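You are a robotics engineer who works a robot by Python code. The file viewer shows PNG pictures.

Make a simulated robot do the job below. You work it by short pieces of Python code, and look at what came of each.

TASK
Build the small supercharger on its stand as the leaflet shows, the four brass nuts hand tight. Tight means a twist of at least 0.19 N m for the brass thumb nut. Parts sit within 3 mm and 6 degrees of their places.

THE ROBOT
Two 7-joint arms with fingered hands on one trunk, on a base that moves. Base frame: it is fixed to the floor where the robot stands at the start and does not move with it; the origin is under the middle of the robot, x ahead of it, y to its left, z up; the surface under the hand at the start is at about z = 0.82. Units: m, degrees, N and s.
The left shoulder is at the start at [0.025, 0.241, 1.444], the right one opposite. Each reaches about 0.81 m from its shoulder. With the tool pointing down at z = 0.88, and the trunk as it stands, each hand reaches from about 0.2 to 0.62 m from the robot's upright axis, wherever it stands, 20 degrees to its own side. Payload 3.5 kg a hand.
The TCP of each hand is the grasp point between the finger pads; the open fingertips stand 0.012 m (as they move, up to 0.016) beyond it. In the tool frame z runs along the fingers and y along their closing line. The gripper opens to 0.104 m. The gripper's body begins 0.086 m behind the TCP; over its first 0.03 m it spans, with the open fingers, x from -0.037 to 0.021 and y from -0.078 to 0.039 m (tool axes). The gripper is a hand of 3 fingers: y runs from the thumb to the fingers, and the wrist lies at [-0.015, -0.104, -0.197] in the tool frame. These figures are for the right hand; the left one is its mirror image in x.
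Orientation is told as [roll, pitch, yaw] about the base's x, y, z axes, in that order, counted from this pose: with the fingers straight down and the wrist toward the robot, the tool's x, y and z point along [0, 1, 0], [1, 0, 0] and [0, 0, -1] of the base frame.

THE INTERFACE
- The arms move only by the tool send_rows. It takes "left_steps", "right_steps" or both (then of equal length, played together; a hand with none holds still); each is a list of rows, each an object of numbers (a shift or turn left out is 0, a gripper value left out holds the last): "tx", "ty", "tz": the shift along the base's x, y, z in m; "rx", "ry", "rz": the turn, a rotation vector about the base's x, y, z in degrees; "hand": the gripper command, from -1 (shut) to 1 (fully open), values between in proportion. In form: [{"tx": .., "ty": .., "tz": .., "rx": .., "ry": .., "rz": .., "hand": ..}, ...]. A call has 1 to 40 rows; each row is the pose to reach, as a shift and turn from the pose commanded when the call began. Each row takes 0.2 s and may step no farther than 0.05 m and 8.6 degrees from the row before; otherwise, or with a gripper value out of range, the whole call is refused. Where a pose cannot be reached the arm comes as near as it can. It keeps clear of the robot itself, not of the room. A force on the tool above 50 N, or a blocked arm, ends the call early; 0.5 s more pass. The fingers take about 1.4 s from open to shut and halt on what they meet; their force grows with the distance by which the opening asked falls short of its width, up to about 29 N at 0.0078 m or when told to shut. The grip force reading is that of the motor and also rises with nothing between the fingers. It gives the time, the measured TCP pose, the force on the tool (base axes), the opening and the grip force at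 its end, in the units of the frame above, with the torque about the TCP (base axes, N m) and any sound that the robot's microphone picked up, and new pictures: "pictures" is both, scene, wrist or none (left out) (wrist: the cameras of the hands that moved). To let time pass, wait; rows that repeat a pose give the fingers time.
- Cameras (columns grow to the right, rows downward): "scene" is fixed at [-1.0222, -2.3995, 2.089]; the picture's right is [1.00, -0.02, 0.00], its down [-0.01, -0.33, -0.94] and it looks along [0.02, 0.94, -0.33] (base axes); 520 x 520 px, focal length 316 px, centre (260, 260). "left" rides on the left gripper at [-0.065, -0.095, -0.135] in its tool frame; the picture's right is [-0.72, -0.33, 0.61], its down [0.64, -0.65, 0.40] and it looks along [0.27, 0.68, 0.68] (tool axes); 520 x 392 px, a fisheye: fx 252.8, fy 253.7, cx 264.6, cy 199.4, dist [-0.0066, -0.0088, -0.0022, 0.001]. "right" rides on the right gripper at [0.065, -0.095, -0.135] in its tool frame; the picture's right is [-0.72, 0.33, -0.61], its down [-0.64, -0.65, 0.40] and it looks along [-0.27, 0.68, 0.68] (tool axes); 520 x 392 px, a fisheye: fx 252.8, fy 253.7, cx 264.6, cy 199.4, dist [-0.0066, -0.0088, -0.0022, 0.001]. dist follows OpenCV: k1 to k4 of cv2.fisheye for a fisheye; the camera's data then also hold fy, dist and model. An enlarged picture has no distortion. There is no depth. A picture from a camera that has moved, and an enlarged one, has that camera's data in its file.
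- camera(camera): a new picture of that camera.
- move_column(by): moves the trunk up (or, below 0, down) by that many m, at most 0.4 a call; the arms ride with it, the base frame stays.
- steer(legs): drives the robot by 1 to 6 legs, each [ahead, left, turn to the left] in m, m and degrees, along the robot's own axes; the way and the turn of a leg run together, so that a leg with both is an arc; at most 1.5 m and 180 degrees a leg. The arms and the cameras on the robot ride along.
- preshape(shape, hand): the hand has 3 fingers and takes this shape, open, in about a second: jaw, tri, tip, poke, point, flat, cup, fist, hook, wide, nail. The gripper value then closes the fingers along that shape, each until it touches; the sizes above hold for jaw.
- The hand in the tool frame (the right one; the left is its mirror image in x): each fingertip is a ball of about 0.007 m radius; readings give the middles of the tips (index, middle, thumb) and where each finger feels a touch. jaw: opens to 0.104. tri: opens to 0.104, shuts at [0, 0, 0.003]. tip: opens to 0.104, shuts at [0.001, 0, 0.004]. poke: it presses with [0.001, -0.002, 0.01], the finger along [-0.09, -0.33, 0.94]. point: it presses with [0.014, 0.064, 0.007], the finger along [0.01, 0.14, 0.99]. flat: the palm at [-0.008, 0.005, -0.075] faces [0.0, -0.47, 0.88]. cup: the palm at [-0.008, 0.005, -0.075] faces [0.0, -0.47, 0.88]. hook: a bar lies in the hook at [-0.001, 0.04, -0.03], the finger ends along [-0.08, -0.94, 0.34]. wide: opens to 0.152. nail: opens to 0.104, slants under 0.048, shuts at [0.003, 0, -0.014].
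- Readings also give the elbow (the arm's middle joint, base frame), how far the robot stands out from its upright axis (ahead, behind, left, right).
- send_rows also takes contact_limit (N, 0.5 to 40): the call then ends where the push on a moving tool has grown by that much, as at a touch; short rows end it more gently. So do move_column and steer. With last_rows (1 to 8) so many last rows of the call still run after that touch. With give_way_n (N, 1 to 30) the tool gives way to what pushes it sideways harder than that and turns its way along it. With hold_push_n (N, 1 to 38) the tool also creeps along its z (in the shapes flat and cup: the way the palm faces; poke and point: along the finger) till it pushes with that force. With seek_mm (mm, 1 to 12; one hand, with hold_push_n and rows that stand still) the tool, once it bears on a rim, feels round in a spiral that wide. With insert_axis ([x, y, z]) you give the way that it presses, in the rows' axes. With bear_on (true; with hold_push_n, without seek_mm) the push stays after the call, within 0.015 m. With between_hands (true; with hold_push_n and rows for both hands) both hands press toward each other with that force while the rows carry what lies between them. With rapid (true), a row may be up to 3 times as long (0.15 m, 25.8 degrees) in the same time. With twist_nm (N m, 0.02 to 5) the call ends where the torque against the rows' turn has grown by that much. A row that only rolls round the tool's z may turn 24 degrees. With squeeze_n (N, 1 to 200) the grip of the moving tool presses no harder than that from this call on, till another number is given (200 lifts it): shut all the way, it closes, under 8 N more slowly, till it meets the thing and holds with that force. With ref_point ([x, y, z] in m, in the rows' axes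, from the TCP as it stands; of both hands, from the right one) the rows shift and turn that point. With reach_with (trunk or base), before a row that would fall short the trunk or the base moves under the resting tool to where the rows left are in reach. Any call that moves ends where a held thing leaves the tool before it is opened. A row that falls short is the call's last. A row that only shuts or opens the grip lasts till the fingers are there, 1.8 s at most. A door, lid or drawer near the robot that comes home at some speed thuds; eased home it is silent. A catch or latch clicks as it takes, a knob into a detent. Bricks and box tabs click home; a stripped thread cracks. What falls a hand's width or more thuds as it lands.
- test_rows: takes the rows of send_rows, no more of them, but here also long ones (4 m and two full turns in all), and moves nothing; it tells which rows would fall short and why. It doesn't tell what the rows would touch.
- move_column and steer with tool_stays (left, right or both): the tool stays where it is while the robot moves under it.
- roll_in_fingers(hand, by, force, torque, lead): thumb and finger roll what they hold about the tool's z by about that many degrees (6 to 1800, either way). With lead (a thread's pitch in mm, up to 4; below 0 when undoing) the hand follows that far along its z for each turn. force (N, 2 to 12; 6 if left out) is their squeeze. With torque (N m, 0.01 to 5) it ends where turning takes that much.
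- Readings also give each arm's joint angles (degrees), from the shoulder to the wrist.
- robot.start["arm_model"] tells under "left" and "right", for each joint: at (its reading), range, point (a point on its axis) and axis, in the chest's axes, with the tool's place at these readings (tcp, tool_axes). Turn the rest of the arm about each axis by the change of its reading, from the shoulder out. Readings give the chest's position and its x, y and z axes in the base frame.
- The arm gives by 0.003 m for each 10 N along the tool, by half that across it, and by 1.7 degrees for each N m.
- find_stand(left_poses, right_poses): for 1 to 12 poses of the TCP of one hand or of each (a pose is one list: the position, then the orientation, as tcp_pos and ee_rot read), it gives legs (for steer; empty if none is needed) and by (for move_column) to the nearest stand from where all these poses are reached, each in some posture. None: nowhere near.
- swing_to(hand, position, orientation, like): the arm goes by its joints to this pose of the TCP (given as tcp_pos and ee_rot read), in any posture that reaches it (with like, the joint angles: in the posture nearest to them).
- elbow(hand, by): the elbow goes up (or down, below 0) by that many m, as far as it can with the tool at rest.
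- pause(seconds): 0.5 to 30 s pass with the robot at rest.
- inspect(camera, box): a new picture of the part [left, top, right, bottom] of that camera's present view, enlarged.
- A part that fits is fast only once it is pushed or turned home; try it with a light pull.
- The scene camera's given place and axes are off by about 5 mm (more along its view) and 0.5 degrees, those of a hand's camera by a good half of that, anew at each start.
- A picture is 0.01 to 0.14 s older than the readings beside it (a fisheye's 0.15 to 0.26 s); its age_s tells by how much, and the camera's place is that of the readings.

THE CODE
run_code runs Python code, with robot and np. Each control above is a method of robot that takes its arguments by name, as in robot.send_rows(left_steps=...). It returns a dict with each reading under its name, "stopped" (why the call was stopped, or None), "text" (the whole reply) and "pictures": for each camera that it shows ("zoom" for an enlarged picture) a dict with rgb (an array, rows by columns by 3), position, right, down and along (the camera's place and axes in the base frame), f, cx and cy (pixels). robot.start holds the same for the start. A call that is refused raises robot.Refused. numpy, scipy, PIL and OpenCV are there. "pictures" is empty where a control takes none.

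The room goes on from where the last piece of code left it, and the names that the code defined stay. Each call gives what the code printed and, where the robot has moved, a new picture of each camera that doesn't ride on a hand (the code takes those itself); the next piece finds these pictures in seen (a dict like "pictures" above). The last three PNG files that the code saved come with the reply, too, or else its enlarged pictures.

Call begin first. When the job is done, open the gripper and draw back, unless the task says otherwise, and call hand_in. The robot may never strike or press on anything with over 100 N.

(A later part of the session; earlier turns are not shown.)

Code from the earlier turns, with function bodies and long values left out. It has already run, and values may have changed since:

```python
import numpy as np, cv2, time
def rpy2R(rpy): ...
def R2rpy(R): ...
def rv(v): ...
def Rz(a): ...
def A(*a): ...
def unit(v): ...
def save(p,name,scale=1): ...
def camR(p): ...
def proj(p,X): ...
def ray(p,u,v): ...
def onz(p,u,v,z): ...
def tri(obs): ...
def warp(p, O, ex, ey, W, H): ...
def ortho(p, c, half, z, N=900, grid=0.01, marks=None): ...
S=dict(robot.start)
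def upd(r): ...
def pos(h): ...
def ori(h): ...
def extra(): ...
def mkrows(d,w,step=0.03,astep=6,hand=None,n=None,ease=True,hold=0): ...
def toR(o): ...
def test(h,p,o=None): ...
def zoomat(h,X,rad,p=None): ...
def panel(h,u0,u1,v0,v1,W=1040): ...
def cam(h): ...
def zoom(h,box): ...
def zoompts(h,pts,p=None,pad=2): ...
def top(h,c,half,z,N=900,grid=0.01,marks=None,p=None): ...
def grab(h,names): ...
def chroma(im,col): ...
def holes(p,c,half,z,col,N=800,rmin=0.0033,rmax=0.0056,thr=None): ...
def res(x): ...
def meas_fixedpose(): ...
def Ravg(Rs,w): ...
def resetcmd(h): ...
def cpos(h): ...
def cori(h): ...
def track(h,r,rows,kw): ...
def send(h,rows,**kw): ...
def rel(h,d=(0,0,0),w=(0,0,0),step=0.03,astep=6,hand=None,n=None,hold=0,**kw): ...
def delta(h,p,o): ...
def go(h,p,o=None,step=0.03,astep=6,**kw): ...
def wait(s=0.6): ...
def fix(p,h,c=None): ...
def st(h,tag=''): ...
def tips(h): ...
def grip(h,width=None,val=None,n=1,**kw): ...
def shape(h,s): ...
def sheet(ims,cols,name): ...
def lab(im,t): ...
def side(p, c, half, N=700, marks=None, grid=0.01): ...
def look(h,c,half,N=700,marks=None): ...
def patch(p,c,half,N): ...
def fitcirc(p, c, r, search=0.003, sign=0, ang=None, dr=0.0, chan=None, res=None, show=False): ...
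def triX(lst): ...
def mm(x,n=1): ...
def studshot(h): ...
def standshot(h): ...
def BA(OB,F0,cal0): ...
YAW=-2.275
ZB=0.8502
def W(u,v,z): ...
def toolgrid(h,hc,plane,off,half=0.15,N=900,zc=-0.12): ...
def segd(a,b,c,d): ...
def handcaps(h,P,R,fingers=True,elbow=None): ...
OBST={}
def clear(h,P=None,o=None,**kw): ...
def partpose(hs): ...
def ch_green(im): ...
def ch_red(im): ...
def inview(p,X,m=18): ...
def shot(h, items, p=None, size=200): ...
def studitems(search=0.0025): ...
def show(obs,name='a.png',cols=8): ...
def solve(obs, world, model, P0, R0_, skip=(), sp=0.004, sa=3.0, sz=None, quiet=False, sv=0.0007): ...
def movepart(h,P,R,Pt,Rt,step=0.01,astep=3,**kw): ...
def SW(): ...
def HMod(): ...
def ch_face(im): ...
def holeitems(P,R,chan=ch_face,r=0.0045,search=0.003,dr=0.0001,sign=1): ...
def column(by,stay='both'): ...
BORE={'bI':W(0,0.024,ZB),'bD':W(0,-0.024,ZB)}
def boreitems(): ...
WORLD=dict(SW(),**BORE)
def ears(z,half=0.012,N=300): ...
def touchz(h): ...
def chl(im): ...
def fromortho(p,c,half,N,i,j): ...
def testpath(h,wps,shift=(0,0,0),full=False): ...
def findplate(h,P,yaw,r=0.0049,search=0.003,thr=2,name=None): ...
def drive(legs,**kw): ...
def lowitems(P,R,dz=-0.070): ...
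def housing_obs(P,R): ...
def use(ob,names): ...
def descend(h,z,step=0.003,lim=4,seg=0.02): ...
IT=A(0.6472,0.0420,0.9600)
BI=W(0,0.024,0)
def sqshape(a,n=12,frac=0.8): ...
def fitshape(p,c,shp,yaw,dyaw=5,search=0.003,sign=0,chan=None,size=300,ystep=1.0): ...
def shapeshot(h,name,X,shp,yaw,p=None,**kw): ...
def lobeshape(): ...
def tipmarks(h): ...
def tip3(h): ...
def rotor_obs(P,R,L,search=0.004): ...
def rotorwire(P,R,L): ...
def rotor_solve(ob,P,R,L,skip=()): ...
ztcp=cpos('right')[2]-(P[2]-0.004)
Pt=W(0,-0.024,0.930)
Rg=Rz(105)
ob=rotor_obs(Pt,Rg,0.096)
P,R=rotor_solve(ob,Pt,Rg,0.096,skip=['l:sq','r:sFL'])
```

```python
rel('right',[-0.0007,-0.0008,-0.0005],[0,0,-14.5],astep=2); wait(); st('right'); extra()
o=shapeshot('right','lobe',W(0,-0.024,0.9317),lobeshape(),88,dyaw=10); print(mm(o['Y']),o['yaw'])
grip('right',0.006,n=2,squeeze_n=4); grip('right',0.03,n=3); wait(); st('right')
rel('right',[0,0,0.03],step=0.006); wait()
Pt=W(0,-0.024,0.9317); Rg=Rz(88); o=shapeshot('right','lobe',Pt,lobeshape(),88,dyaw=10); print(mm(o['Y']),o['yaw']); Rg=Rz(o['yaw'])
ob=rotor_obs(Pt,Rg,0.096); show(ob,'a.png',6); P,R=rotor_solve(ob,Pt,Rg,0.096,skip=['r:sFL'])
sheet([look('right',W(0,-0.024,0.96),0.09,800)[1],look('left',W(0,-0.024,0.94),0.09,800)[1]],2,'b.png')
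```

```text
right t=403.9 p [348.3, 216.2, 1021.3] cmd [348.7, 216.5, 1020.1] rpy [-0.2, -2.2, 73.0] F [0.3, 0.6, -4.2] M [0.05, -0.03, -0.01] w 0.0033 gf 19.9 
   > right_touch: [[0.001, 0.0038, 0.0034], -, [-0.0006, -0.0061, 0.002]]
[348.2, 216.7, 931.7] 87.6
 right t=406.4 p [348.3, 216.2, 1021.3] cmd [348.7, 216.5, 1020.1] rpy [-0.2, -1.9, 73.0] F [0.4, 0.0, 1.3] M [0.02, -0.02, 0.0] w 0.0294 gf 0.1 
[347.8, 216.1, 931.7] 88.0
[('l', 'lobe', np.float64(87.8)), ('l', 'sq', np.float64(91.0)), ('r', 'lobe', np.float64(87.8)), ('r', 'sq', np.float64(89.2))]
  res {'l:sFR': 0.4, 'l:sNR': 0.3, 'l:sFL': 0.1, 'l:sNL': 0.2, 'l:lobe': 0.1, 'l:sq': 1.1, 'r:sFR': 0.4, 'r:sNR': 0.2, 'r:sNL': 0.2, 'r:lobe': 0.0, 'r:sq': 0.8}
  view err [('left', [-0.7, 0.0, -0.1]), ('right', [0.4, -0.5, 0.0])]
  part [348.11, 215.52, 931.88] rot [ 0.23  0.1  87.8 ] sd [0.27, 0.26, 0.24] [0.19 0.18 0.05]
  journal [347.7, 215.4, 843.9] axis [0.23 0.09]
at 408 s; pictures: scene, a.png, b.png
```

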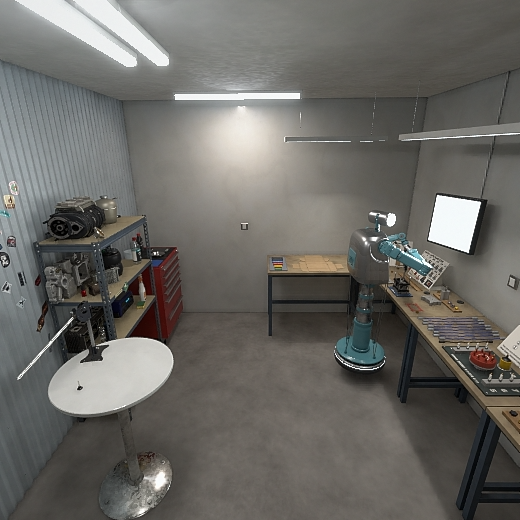

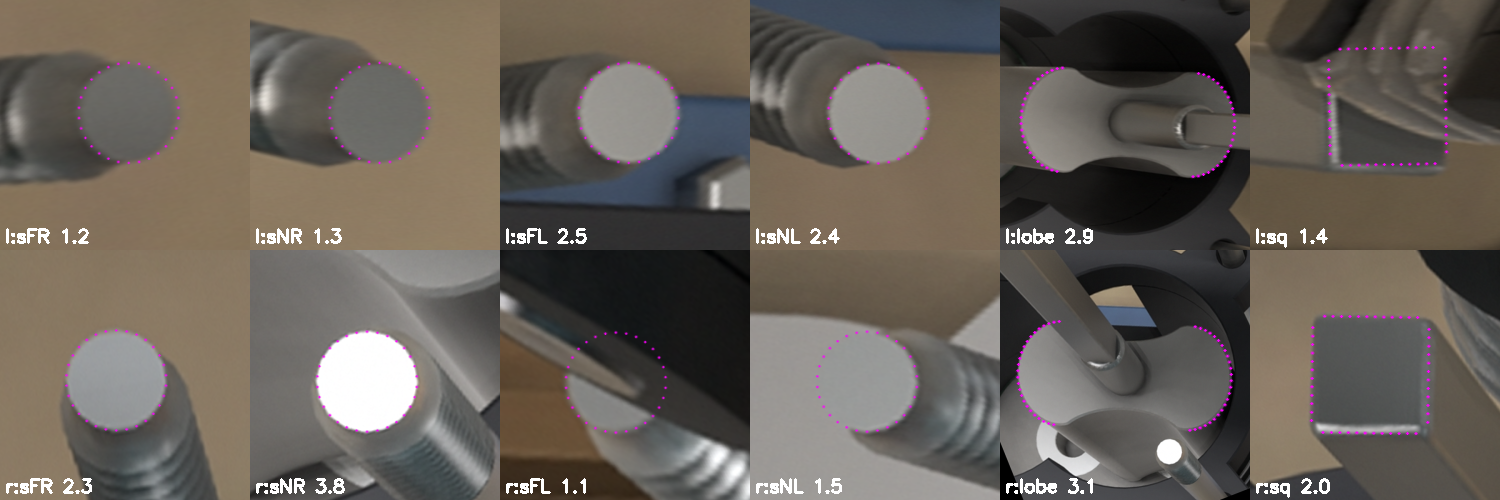

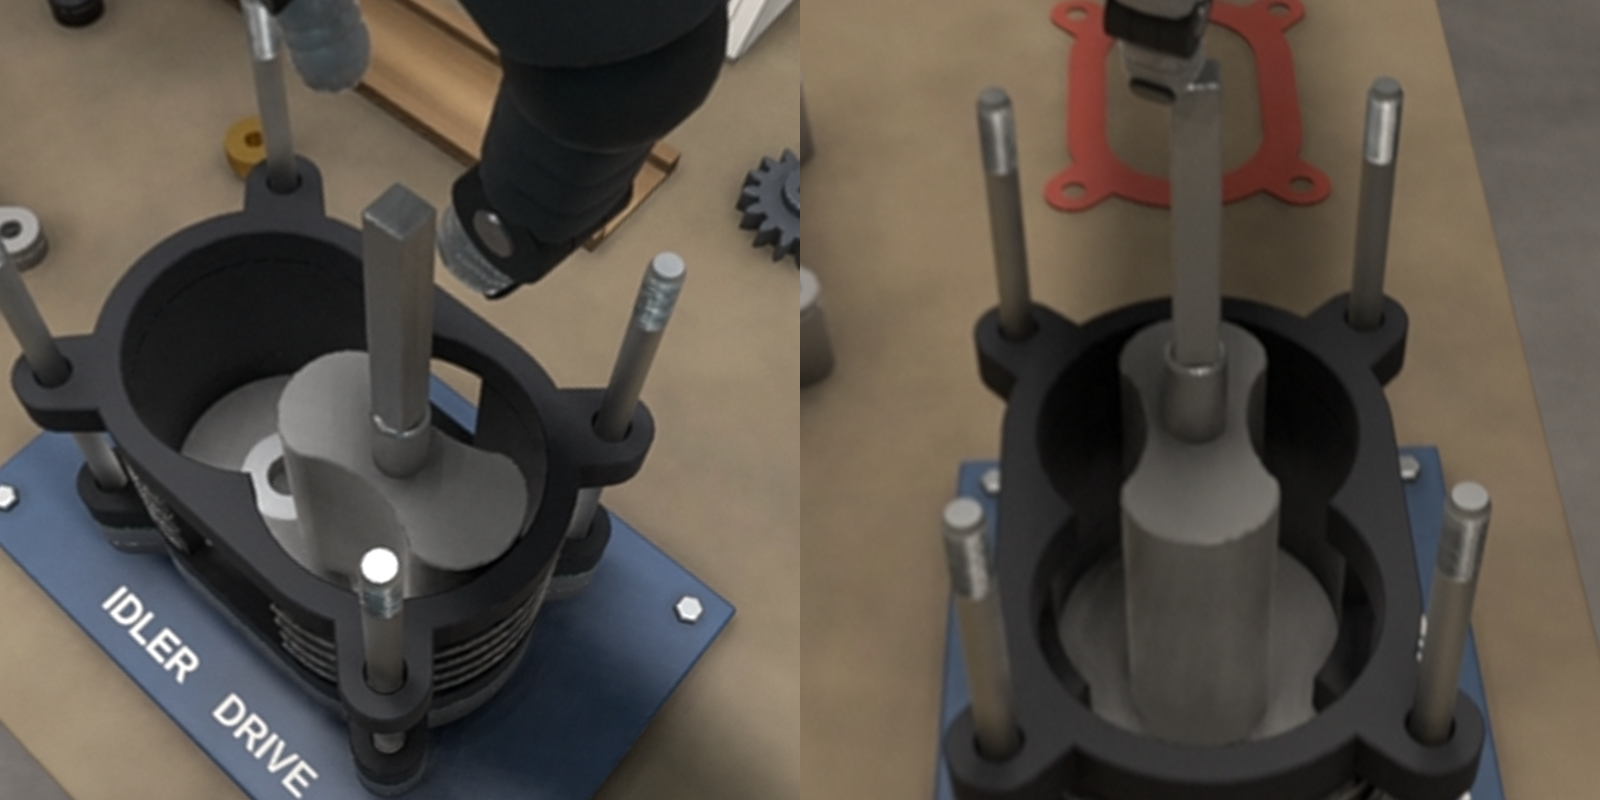

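```python
OBST['shaft']=(W(0,-0.024,1.028),W(0,-0.024,0.93),0.007)
rel('right',[0,0,0.05],step=0.02)
go('left',[0.40,0.50,1.10],[0,0,-55])
go('right',[0.55,0.08,1.10],[0,0,YAW]); shape('right','tri'); grip('right',0.04,n=2,squeeze_n=200)
go('right',[IT[0],IT[1],1.05]); go('right',[IT[0],IT[1],0.985],step=0.012); wait()
o1=shapeshot('right','sq',IT,sqshape(0.0046),YAW,dyaw=4); o2=shapeshot('right','lobe',A(IT[0],IT[1],0.914),lobeshape(),YAW,dyaw=4)
print(mm(o1['Y']),o1['yaw'],mm(o2['Y']),o2['yaw']); st('right'); tips('right'); print(S['right_joint angles'])
sheet([o1['vis'],o2['vis']],2,'a.png')
if np.linalg.norm(o2['Y'][:2]-IT[:2])<0.0025 and o2['sc']>1.2:
    go('right',[o2['Y'][0],o2['Y'][1],0.9315],step=0.004,contact_limit=3); wait(); st('right')
c_=A(IT[0],IT[1],0.93)
sheet([look('right',c_,0.045,600,marks=tip3('right'))[1],look('left',c_,0.045,600,marks=tip3('right'))[1]],2,'b.png')
```

```text
[646.1, 42.0, 960.0] 0.7250000000000001 [646.2, 41.6, 914.0] -2.875
 right t=419.9 p [647.7, 41.9, 984.4] cmd [647.3, 42.0, 984.9] rpy [0.0, 0.1, -2.3] F [-0.5, 0.0, 0.3] M [0.01, 0.01, 0.01] w 0.0391 gf 0.1 
   tips [[7.9, 27.2, 4.3], [-8.7, 26.7, 4.7], [0.0, -28.2, 3.0]]
[66.5, 13.2, -70.9, 54.0, 35.1, -58.3, 49.4]
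 right t=423.6 p [644.8, 41.8, 931.3] cmd [645.9, 41.6, 931.4] rpy [0.0, 0.1, -2.3] F [-0.2, -0.1, 0.4] M [-0.01, -0.01, -0.01] w 0.0391 gf 0.0
at 424 s; pictures: scene, a.png, b.png
```

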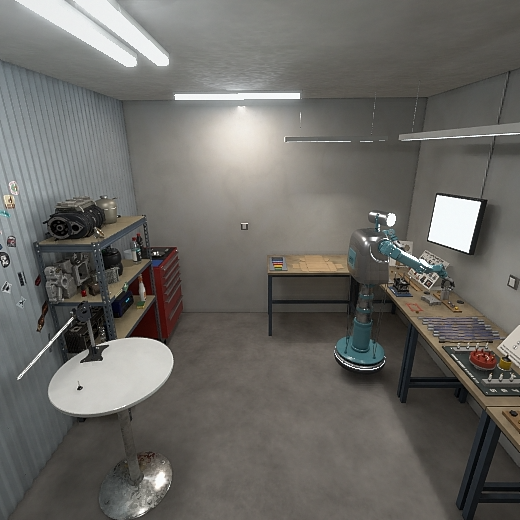

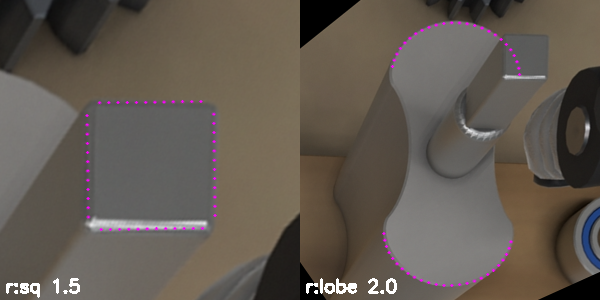

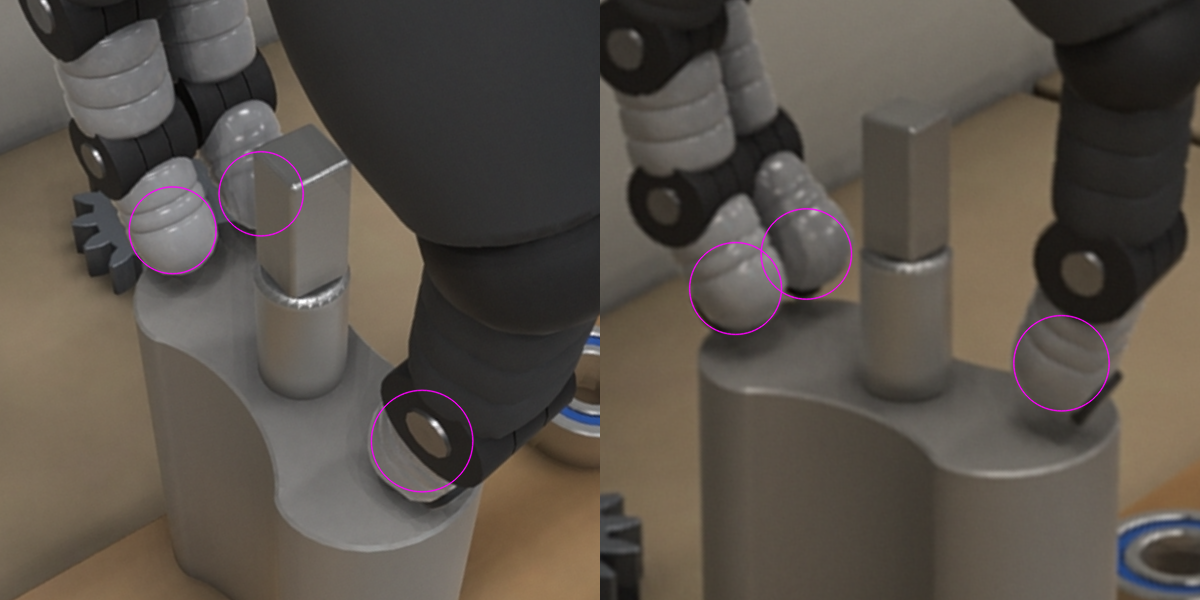

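```python
grip('right',0.022,n=2); grip('right',val=-1,squeeze_n=15); wait(); st('right'); tips('right'); extra()
def rot2(zl):
    o1=shapeshot('right','sq',A(IT[0],IT[1],zl+0.046),sqshape(0.0046),YAW,dyaw=6); o2=shapeshot('right','lobe',A(IT[0],IT[1],zl),lobeshape(),YAW,dyaw=6)
    print(mm(o1['Y']),o1['yaw'],mm(o2['Y']),o2['yaw']); return [o1['vis'],o2['vis']]
ims=rot2(0.914)
rel('right',[0,0,0.006],step=0.002); st('right'); rel('right',[0,0,0.024],step=0.004); wait(1); st('right'); tips('right'); extra()
ims+=rot2(0.943); sheet(ims,4,'a.png')
sheet([look('right',c_+A(0,0,0.01),0.07,700)[1],look('left',c_,0.09,700)[1]],2,'b.png')
```

```text
right t=427.2 p [644.9, 41.6, 931.4] cmd [645.9, 41.6, 931.4] rpy [0.0, 0.1, -2.3] F [0.7, -0.4, 0.7] M [0.0, -0.02, -0.04] w 0.0042 gf 10.5 
   tips [[9.2, 9.2, 4.2], [-8.0, 5.8, 3.0], [-0.1, -11.6, 2.1]]
   > right_touch: [[0.0064, 0.0051, 0.0038], [-0.0044, 0.0027, 0.0056], [0.0011, -0.0069, 0.0027]]
[646.3, 43.4, 960.0] 0.125 [646.3, 42.8, 914.0] -0.875
 right t=428.3 p [646.7, 41.7, 936.8] cmd [645.9, 41.6, 937.4] rpy [0.0, 0.1, -2.3] F [0.9, -0.5, -5.1] M [0.05, -0.05, -0.01] w 0.0027 gf 15.1 
 right t=430.9 p [647.2, 41.7, 960.7] cmd [646.1, 41.6, 961.3] rpy [0.0, 0.1, -2.3] F [-0.2, -1.4, -5.2] M [-0.02, -0.03, -0.01] w 0.0031 gf 14.8 
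   tips [[9.7, 9.5, 4.7], [-8.5, 5.2, 2.7], [-0.3, -11.7, 2.9]]
   > right_touch: [[0.006, 0.0059, 0.0035], [-0.0047, 0.003, 0.0035], [0.0009, -0.0068, 0.0027]]
[649.7, 44.0, 989.0] 0.5249999999999999 [648.0, 43.8, 943.0] 1.525
at 431 s; pictures: scene, a.png, b.png
```

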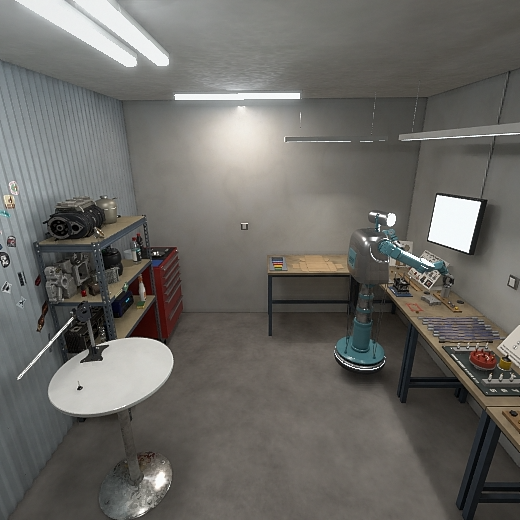

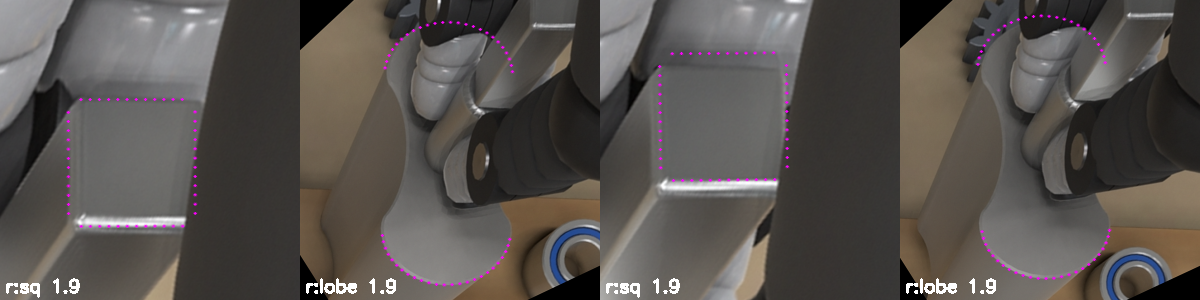

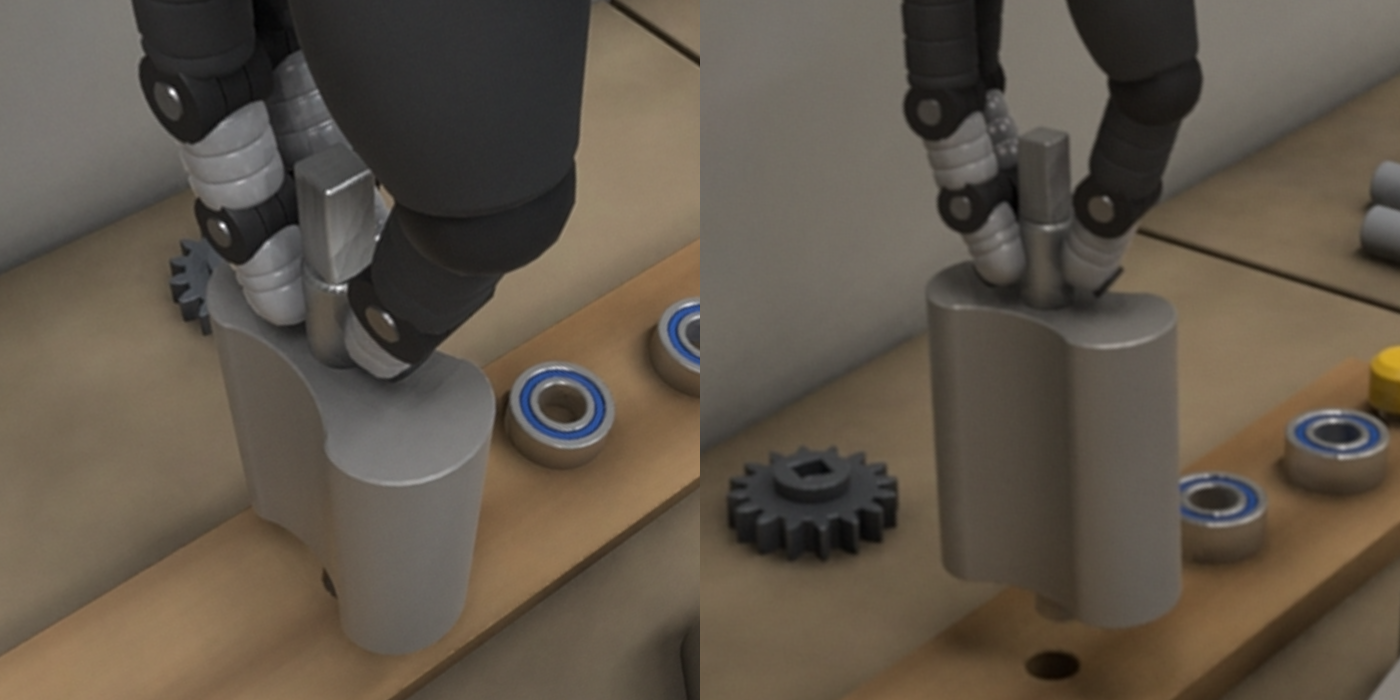

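```python
go('right',[IT[0]-0.01,IT[1],1.05],step=0.01); go('right',[0.52,0.20,1.15],step=0.012); st('right'); extra()
go('right',[BI[0],BI[1],1.15],step=0.012); go('right',[BI[0],BI[1]-0.001,1.055],step=0.008,contact_limit=3); st('right'); extra()
print(testpath('left',[([0.52,0.43,1.08],[0,0,-75])]))
go('left',[0.52,0.43,1.08],[0,0,-75]); wait(1)
R=Rz(0); P=cpos('right')+A(0,0.002,-0.018)
ob=rotor_obs(P,R,0.046); show(ob,'a.png',6); P,R=rotor_solve(ob,P,R,0.046,skip=['r:sFR'])
sheet([look('right',W(0,0.024,1.02),0.09,800,marks=rotorwire(P,R,0.046))[1],look('left',W(0,0.024,1.0),0.1,800,marks=rotorwire(P,R,0.046))[1]],2,'b.png')
```

```text
right t=437.3 p [519.8, 199.8, 1150.4] cmd [520.0, 200.0, 1150.1] rpy [-0.1, 0.1, -2.3] F [0.3, 0.2, -5.0] M [-0.02, 0.0, 0.0] w 0.0026 gf 15.5 
   > right_touch: [[0.0057, 0.0056, 0.0048], [-0.0046, 0.0033, 0.0016], [0.001, -0.0044, 0.0035]]
   > right joints allow a turn about the tool's z of: [60.0, -120.0]
 right t=445.2 p [351.6, 262.9, 1054.9] cmd [350.2, 262.9, 1055.0] rpy [0.1, 0.1, -2.4] F [0.0, 1.1, -4.6] M [-0.03, 0.01, -0.01] w 0.0017 gf 14.6 
   > right_touch: [[0.009, 0.0079, 0.0051], [-0.0036, 0.0027, 0.0035], [0.0025, -0.0052, 0.0029]]
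   > right joints allow a turn about the tool's z of: [50.0, -190.0]
every row is in reach
[('l', 'lobe', np.float64(0.8)), ('l', 'sq', np.float64(2.2)), ('r', 'lobe', np.float64(5.0)), ('r', 'sq', np.float64(-1.4))]
  res {'l:sFR': 1.0, 'l:sNR': 6.7, 'l:sFL': 0.9, 'l:sNL': 0.8, 'l:lobe': 1.7, 'l:sq': 2.4, 'r:sNR': 1.0, 'r:sFL': 1.0, 'r:sNL': 0.2, 'r:lobe': 0.3, 'r:sq': 1.4}
  view err [('left', [-1.5, -0.7, 1.1]), ('right', [-0.4, -0.3, 0.1])]
  part [352.42, 266.39, 1039.49] rot [-1.86 -4.24  5.07] sd [0.25, 0.26, 0.31] [0.34 0.32 0.05]
  journal [359.1, 264.1, 951.8] axis [-4.38  1.48]
at 448 s; pictures: scene, a.png, b.png
```

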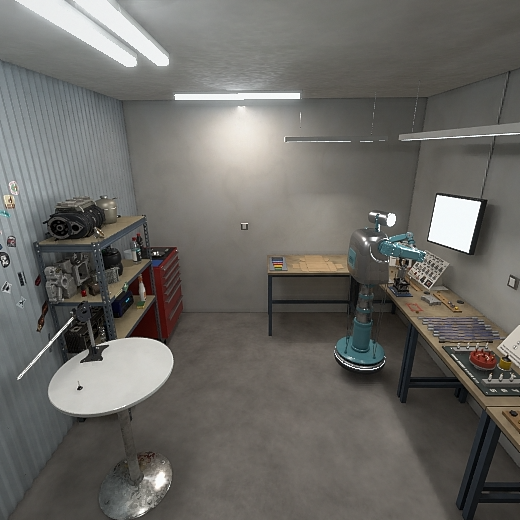

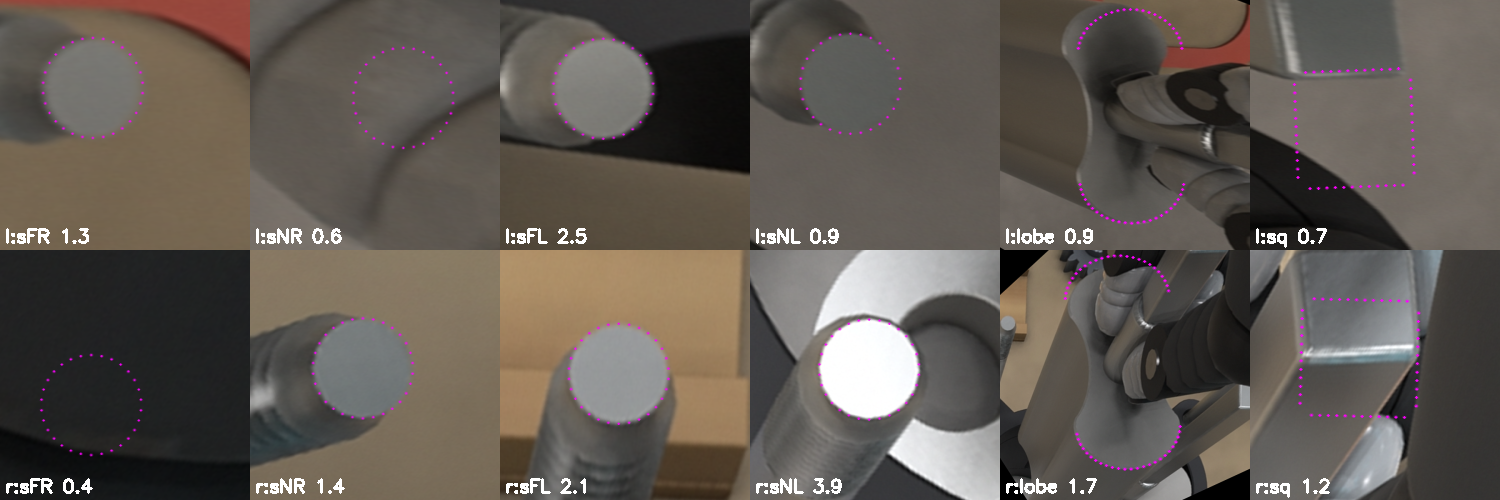

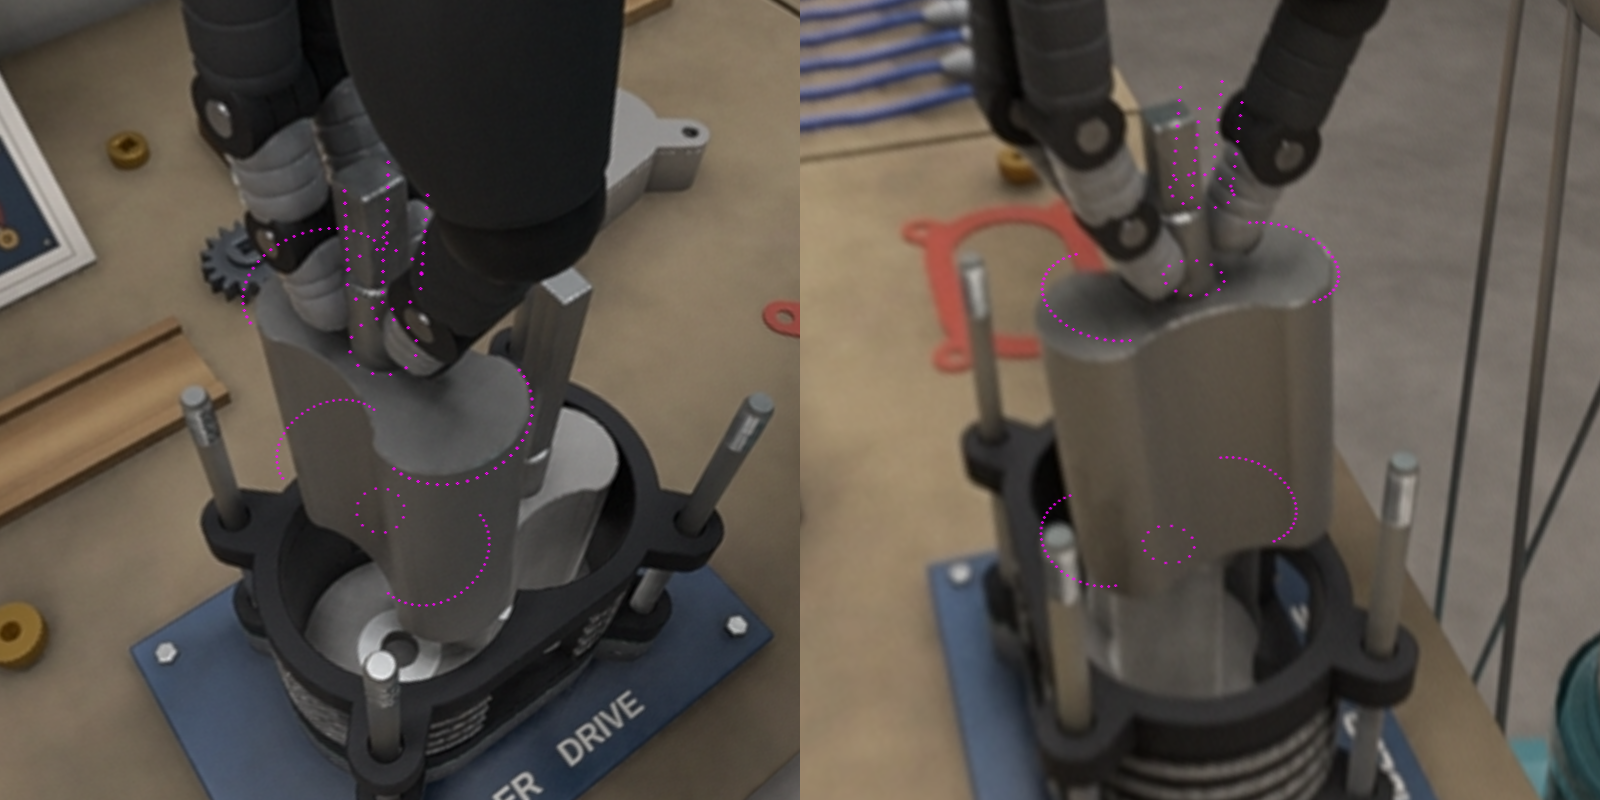

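```python
lib10=r'''
def inframe(p,P,R):
    q=dict(p); q['position']=R.T@(p['position']-P)
    for k in('right','down','along'): q[k]=R.T@p[k]
    return q
def fromside(p,c,half,N,i,j):
    c=np.array(c,float); f=unit(c-p['position']); r=unit(np.cross(f,[0,0,1])); d=np.cross(f,r); s=2*half/N
    return (p,c+r*(i*s-half)+d*(j*s-half))
def circshape(r,a0=0,a1=360,n=60):
    t=np.radians(np.linspace(a0,a1,n,endpoint=(a1-a0)<360)); Nn=np.stack([np.cos(t),np.sin(t)],1); return Nn*r,Nn
def partshot(h,name,P,R,X,shp,p=None,z=None,**kw):
    ext=np.linalg.norm(shp[0],axis=1).max(); z=z or zoomat(h,P+R@X,max(0.016,ext+0.01),p); q=inframe(z,P,R)
    Y,a,sc,vis=fitshape(q,np.array(X,float),shp,0,**kw)
    return dict(name=name,h=h,p=z,Y=P+R@Y,dyaw=a,sc=sc,uv=proj(q,Y),vis=lab(vis,'%s:%s %.1f'%(h[0],name,sc)),t=S['time'])
'''
open('lib10.py','w').write(lib10); exec(lib10)
zr=look('right',W(0,0.024,1.02),0.09,800)[0]; zl=look('left',W(0,0.024,1.0),0.1,800)[0]
T1,e1=triX([fromside(zr,W(0,0.024,1.02),0.09,800,368,178),fromside(zl,W(0,0.024,1.0),0.1,800,363,111)])
T2,e2=triX([fromside(zr,W(0,0.024,1.02),0.09,800,373,287),fromside(zl,W(0,0.024,1.0),0.1,800,383,210)])
print(mm(T1),mm(e1),mm(T2),mm(e2),np.degrees(unit(T1-T2)))
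def rotor_fit(P,R,L,skip=(),iters=3,hands=('left','right'),search=0.004):
    ps={h:cam(h) for h in hands}; st_=[o for h in hands for o in shot(h,studitems(),ps[h],size=250)]
    Z={}
    for it in range(iters):
        ob=[]
        for h in hands:
            for nm,X,shp,dy,se in (('lobe',A(0,0,0),lobeshape(),5,search),('sq',A(0,0,L),sqshape(0.0046),1,search*0.8)):
                o=partshot(h,nm,P,R,X,shp,ps[h],Z.get((h,nm)),dyaw=dy,search=se,size=250); Z[h,nm]=o['p']; ob.append(o)
        dy=np.mean([o['dyaw'] for o in ob if o['name']=='lobe']); R=R@Rz(dy)
        P,R=solve(st_+ob,WORLD,{'lobe':A(0,0,0),'sq':A(0,0,L)},P,R,sa=(4,4,0.05),skip=skip,quiet=it<iters-1); search=0.0025
    print('  dyaw',[round(o['dyaw'],1) for o in ob],'journal',mm(P+R@A(0,0,-0.091)),'axis',np.round(np.degrees(R[:2,2]),2)); show(st_+ob,'a.png',6)
    return P,R
R=rv([0,7.5,0])@Rz(1); P=T1-R@A(0,0,0.046)
P,R=rotor_fit(P,R,0.046,skip=['r:sFR','l:sNR'])
sheet([look('right',W(0,0.024,1.02),0.09,800,marks=rotorwire(P,R,0.046))[1],look('left',W(0,0.024,1.0),0.1,800,marks=rotorwire(P,R,0.046))[1]],2,'b.png')
```

```text
[357.9, 264.6, 1081.1] [0.6, 0.6] [354.4, 266.8, 1057.5] [0.7, 0.7] [ 8.48944856 -5.36202557 56.4090799 ]
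  res {'l:sFR': 0.5, 'l:sFL': 0.8, 'l:sNL': 0.3, 'r:sNR': 0.3, 'r:sFL': 0.4, 'r:sNL': 0.1, 'l:lobe': 1.2, 'l:sq': 0.8, 'r:lobe': 1.2, 'r:sq': 0.6}
  view err [('left', [-1.6, -0.5, 0.7]), ('right', [-0.5, -0.3, 0.5])]
  part [352.74, 264.85, 1037.35] rot [-1.21  3.78  1.01] sd [0.21, 0.25, 0.26] [0.31 0.3  0.05]
  dyaw [np.float64(1.2), np.float64(2.0), np.float64(-0.4), np.float64(0.2)] journal [346.8, 262.8, 946.6] axis [3.75 1.27]
at 448 s; pictures: a.png, b.png
```

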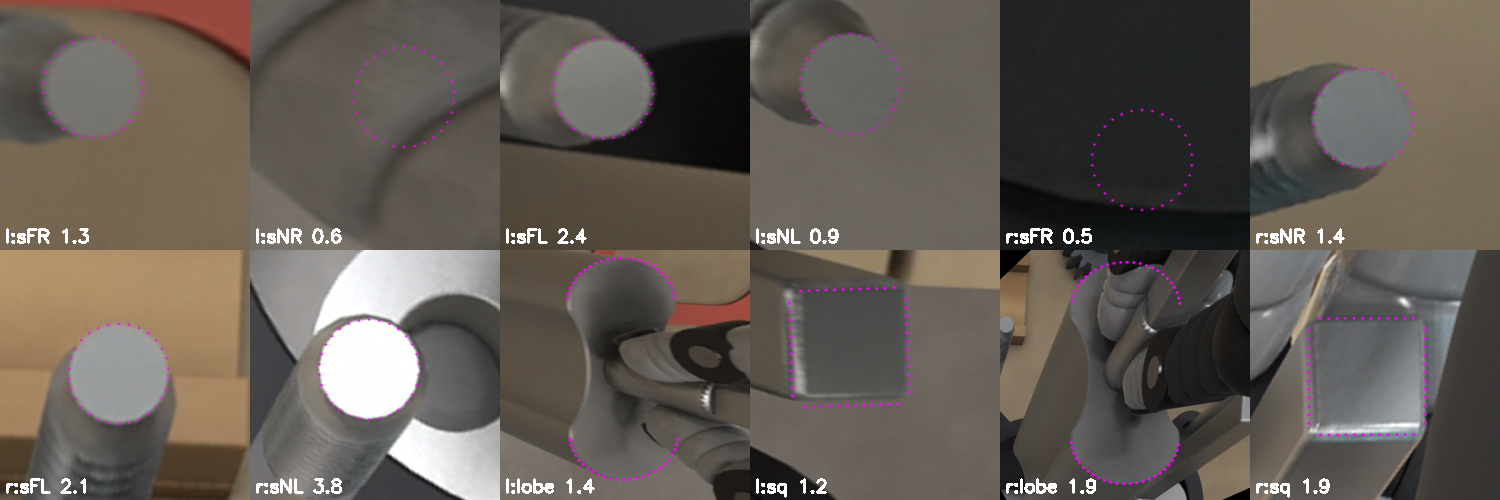

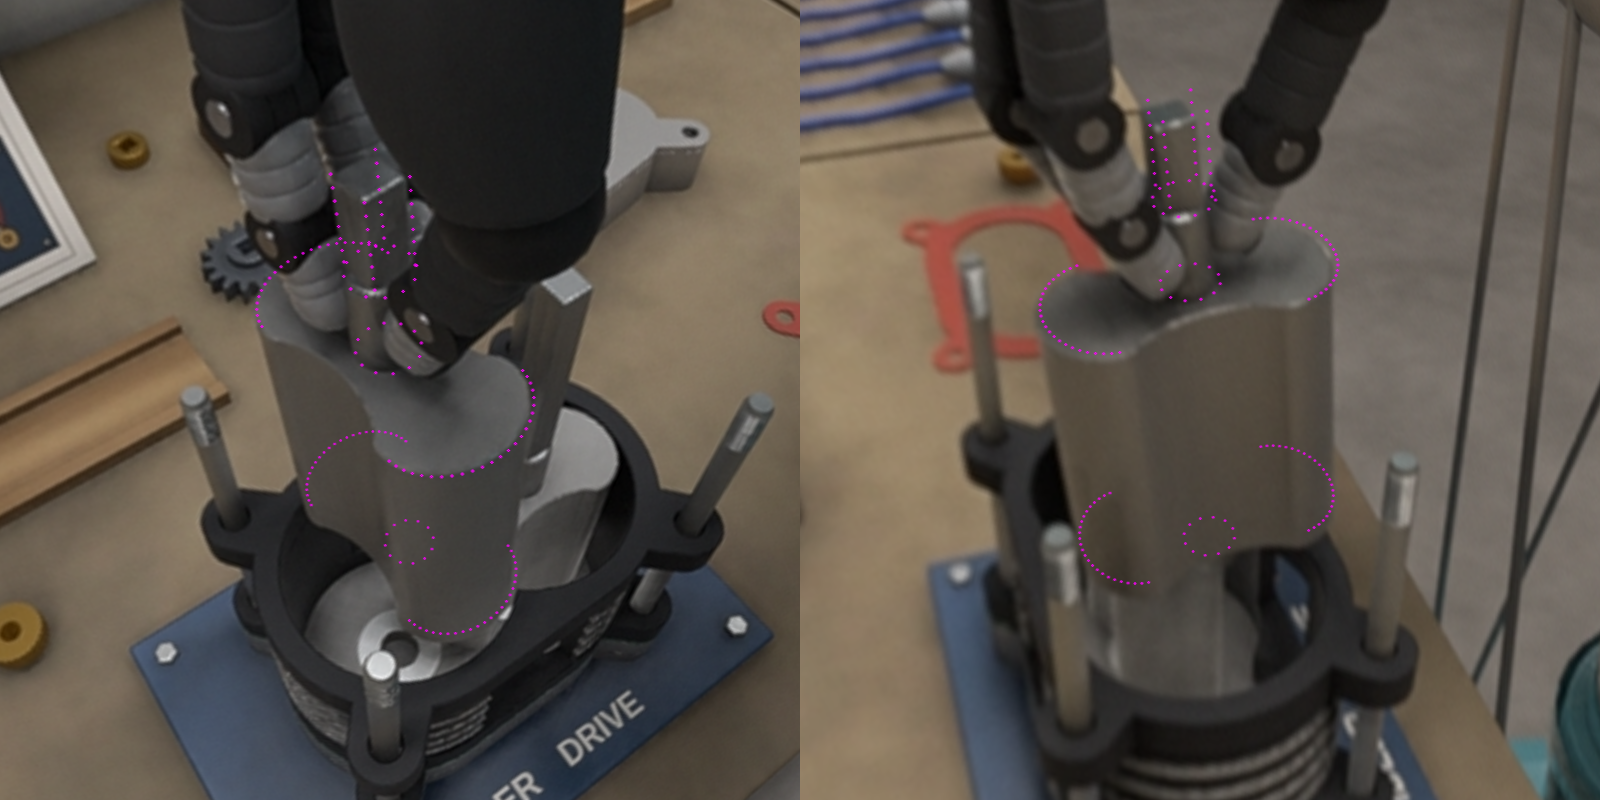

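```python
def facing(shp,camloc,X):
    P0,N0=shp; v=camloc[:2]-(P0+X[:2]); v/=np.linalg.norm(v,axis=1)[:,None]; m=(v*N0).sum(1)>0.1; return P0[m],N0[m]
def rotor_fit(P,R,L,skip=(),iters=3,hands=('left','right'),search=0.004,bottom=True):
    ps={h:cam(h) for h in hands}; st_=[o for h in hands for o in shot(h,studitems(),ps[h],size=250)]
    Z={}; MOD={'lobe':A(0,0,0),'sq':A(0,0,L),'bot':A(0,0,-0.080)}
    for it in range(iters):
        ob=[]
        for h in hands:
            cl=R.T@(ps[h]['position']-P)
            for nm,shp,dy,se in (('lobe',lobeshape(),5,search),('sq',sqshape(0.0046),1,search*0.8),('bot',facing(lobeshape(),cl,MOD['bot']),0,search)):
                if h[0]+':'+nm in skip or (nm=='bot' and not bottom): continue
                o=partshot(h,nm,P,R,MOD[nm],shp,ps[h],Z.get((h,nm)),dyaw=dy,search=se,size=250); Z[h,nm]=o['p']; ob.append(o)
        dy=np.mean([o['dyaw'] for o in ob if o['name']=='lobe']); R=R@Rz(dy)
        P,R=solve(st_+ob,WORLD,MOD,P,R,sa=(4,4,0.05),skip=skip,quiet=it<iters-1); search=0.0025
    print('  dyaw',[round(float(o['dyaw']),1) for o in ob],'journal',mm(P+R@A(0,0,-0.091)),'axis',np.round(np.degrees(R[:2,2]),2)); show(st_+ob,'a.png',7)
    return P,R
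P,R=rotor_fit(P,R,0.0455,skip=['r:sFR','l:sNR'])
```

```text
res {'l:sFR': 0.6, 'l:sFL': 0.7, 'l:sNL': 1.3, 'r:sNR': 0.7, 'r:sFL': 0.7, 'r:sNL': 0.7, 'l:lobe': 1.5, 'l:sq': 1.4, 'l:bot': 2.6, 'r:lobe': 3.5, 'r:sq': 1.5, 'r:bot': 6.1}
  view err [('left', [-1.6, -0.3, 0.6]), ('right', [-0.5, -0.4, 0.4])]
  part [352.14, 265.4, 1037.45] rot [0.23 5.18 0.12] sd [0.18, 0.23, 0.26] [0.17 0.19 0.05]
  dyaw [-0.6, -0.6, 0.0, -0.4, 0.6, 0.0] journal [343.9, 265.8, 946.8] axis [ 5.18 -0.22]
at 448 s; pictures: a.png
```

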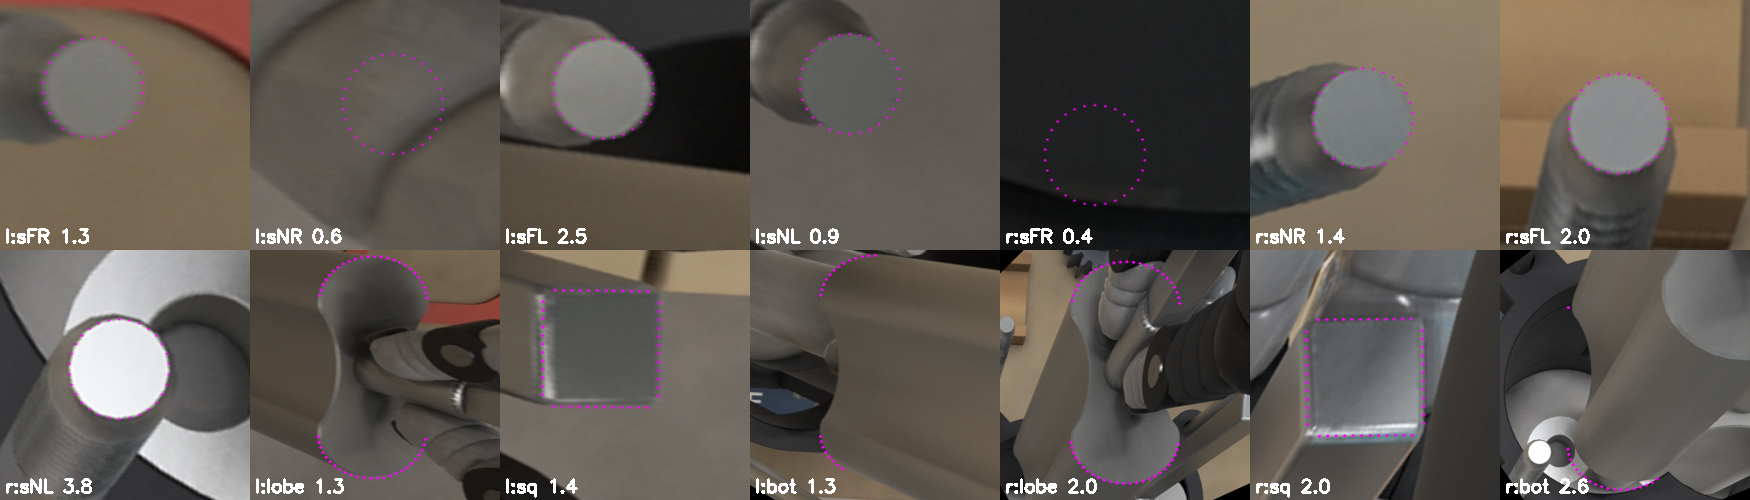

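```python
P,R=rotor_fit(P,R,0.0455,skip=['r:sFR','l:sNR','r:bot'])
Pt=W(0,0.024,1.024); Rt=Rz(YAW)
movepart('right',P,R,Pt,Rt,step=0.004,astep=1.0,hold=1); wait(0.5); st('right'); tips('right'); extra()
P,R=rotor_fit(Pt,Rt,0.0455,skip=['r:sFR','l:sNR'])
sheet([look('right',W(0,0.024,1.0),0.09,800,marks=rotorwire(P,R,0.046))[1],look('left',W(0,0.024,0.99),0.1,800,marks=rotorwire(P,R,0.046))[1]],2,'b.png')
```

```text
res {'l:sFR': 0.4, 'l:sFL': 0.8, 'l:sNL': 0.2, 'r:sNR': 0.3, 'r:sFL': 0.3, 'r:sNL': 0.2, 'l:lobe': 0.4, 'l:sq': 0.4, 'l:bot': 0.6, 'r:lobe': 1.5, 'r:sq': 0.8}
  view err [('left', [-1.7, -0.5, 0.6]), ('right', [-0.5, -0.3, 0.5])]
  part [352.48, 265.22, 1037.63] rot [-0.39  4.44  0.77] sd [0.16, 0.23, 0.25] [0.2  0.16 0.05]
  dyaw [0.6, 1.8, 0.0, -0.4, 0.2] journal [345.4, 264.5, 946.9] axis [4.43 0.45]
 right t=449.8 p [345.9, 261.6, 1041.1] cmd [346.0, 261.6, 1041.0] rpy [0.4, -4.4, -5.2] F [0.2, -0.5, -4.6] M [0.0, 0.02, 0.0] w 0.0032 gf 14.8 
   tips [[8.1, 10.2, 5.1], [-8.0, 3.3, 2.8], [-0.2, -9.5, 1.8]]
   > right_touch: [[0.0067, 0.007, 0.004], [-0.0045, 0.003, 0.0028], [0.0026, -0.0051, 0.003]]
  res {'l:sFR': 0.3, 'l:sFL': 0.2, 'l:sNL': 0.4, 'r:sNR': 0.4, 'r:sFL': 0.1, 'r:sNL': 0.1, 'l:lobe': 0.3, 'l:sq': 0.6, 'l:bot': 0.7, 'r:lobe': 1.1, 'r:sq': 0.8, 'r:bot': 0.8}
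  view err [('left', [-1.6, -0.6, 0.5]), ('right', [-0.1, -0.2, 0.3])]
  part [347.96, 263.51, 1023.88] rot [-0.84  1.51 -1.78] sd [0.15, 0.19, 0.23] [0.14 0.13 0.05]
  dyaw [-0.0, 0.4, 0.0, -0.2, -0.0, 0.0] journal [345.5, 262.2, 932.9] axis [1.54 0.79]
at 450 s; pictures: scene, a.png, b.png
```

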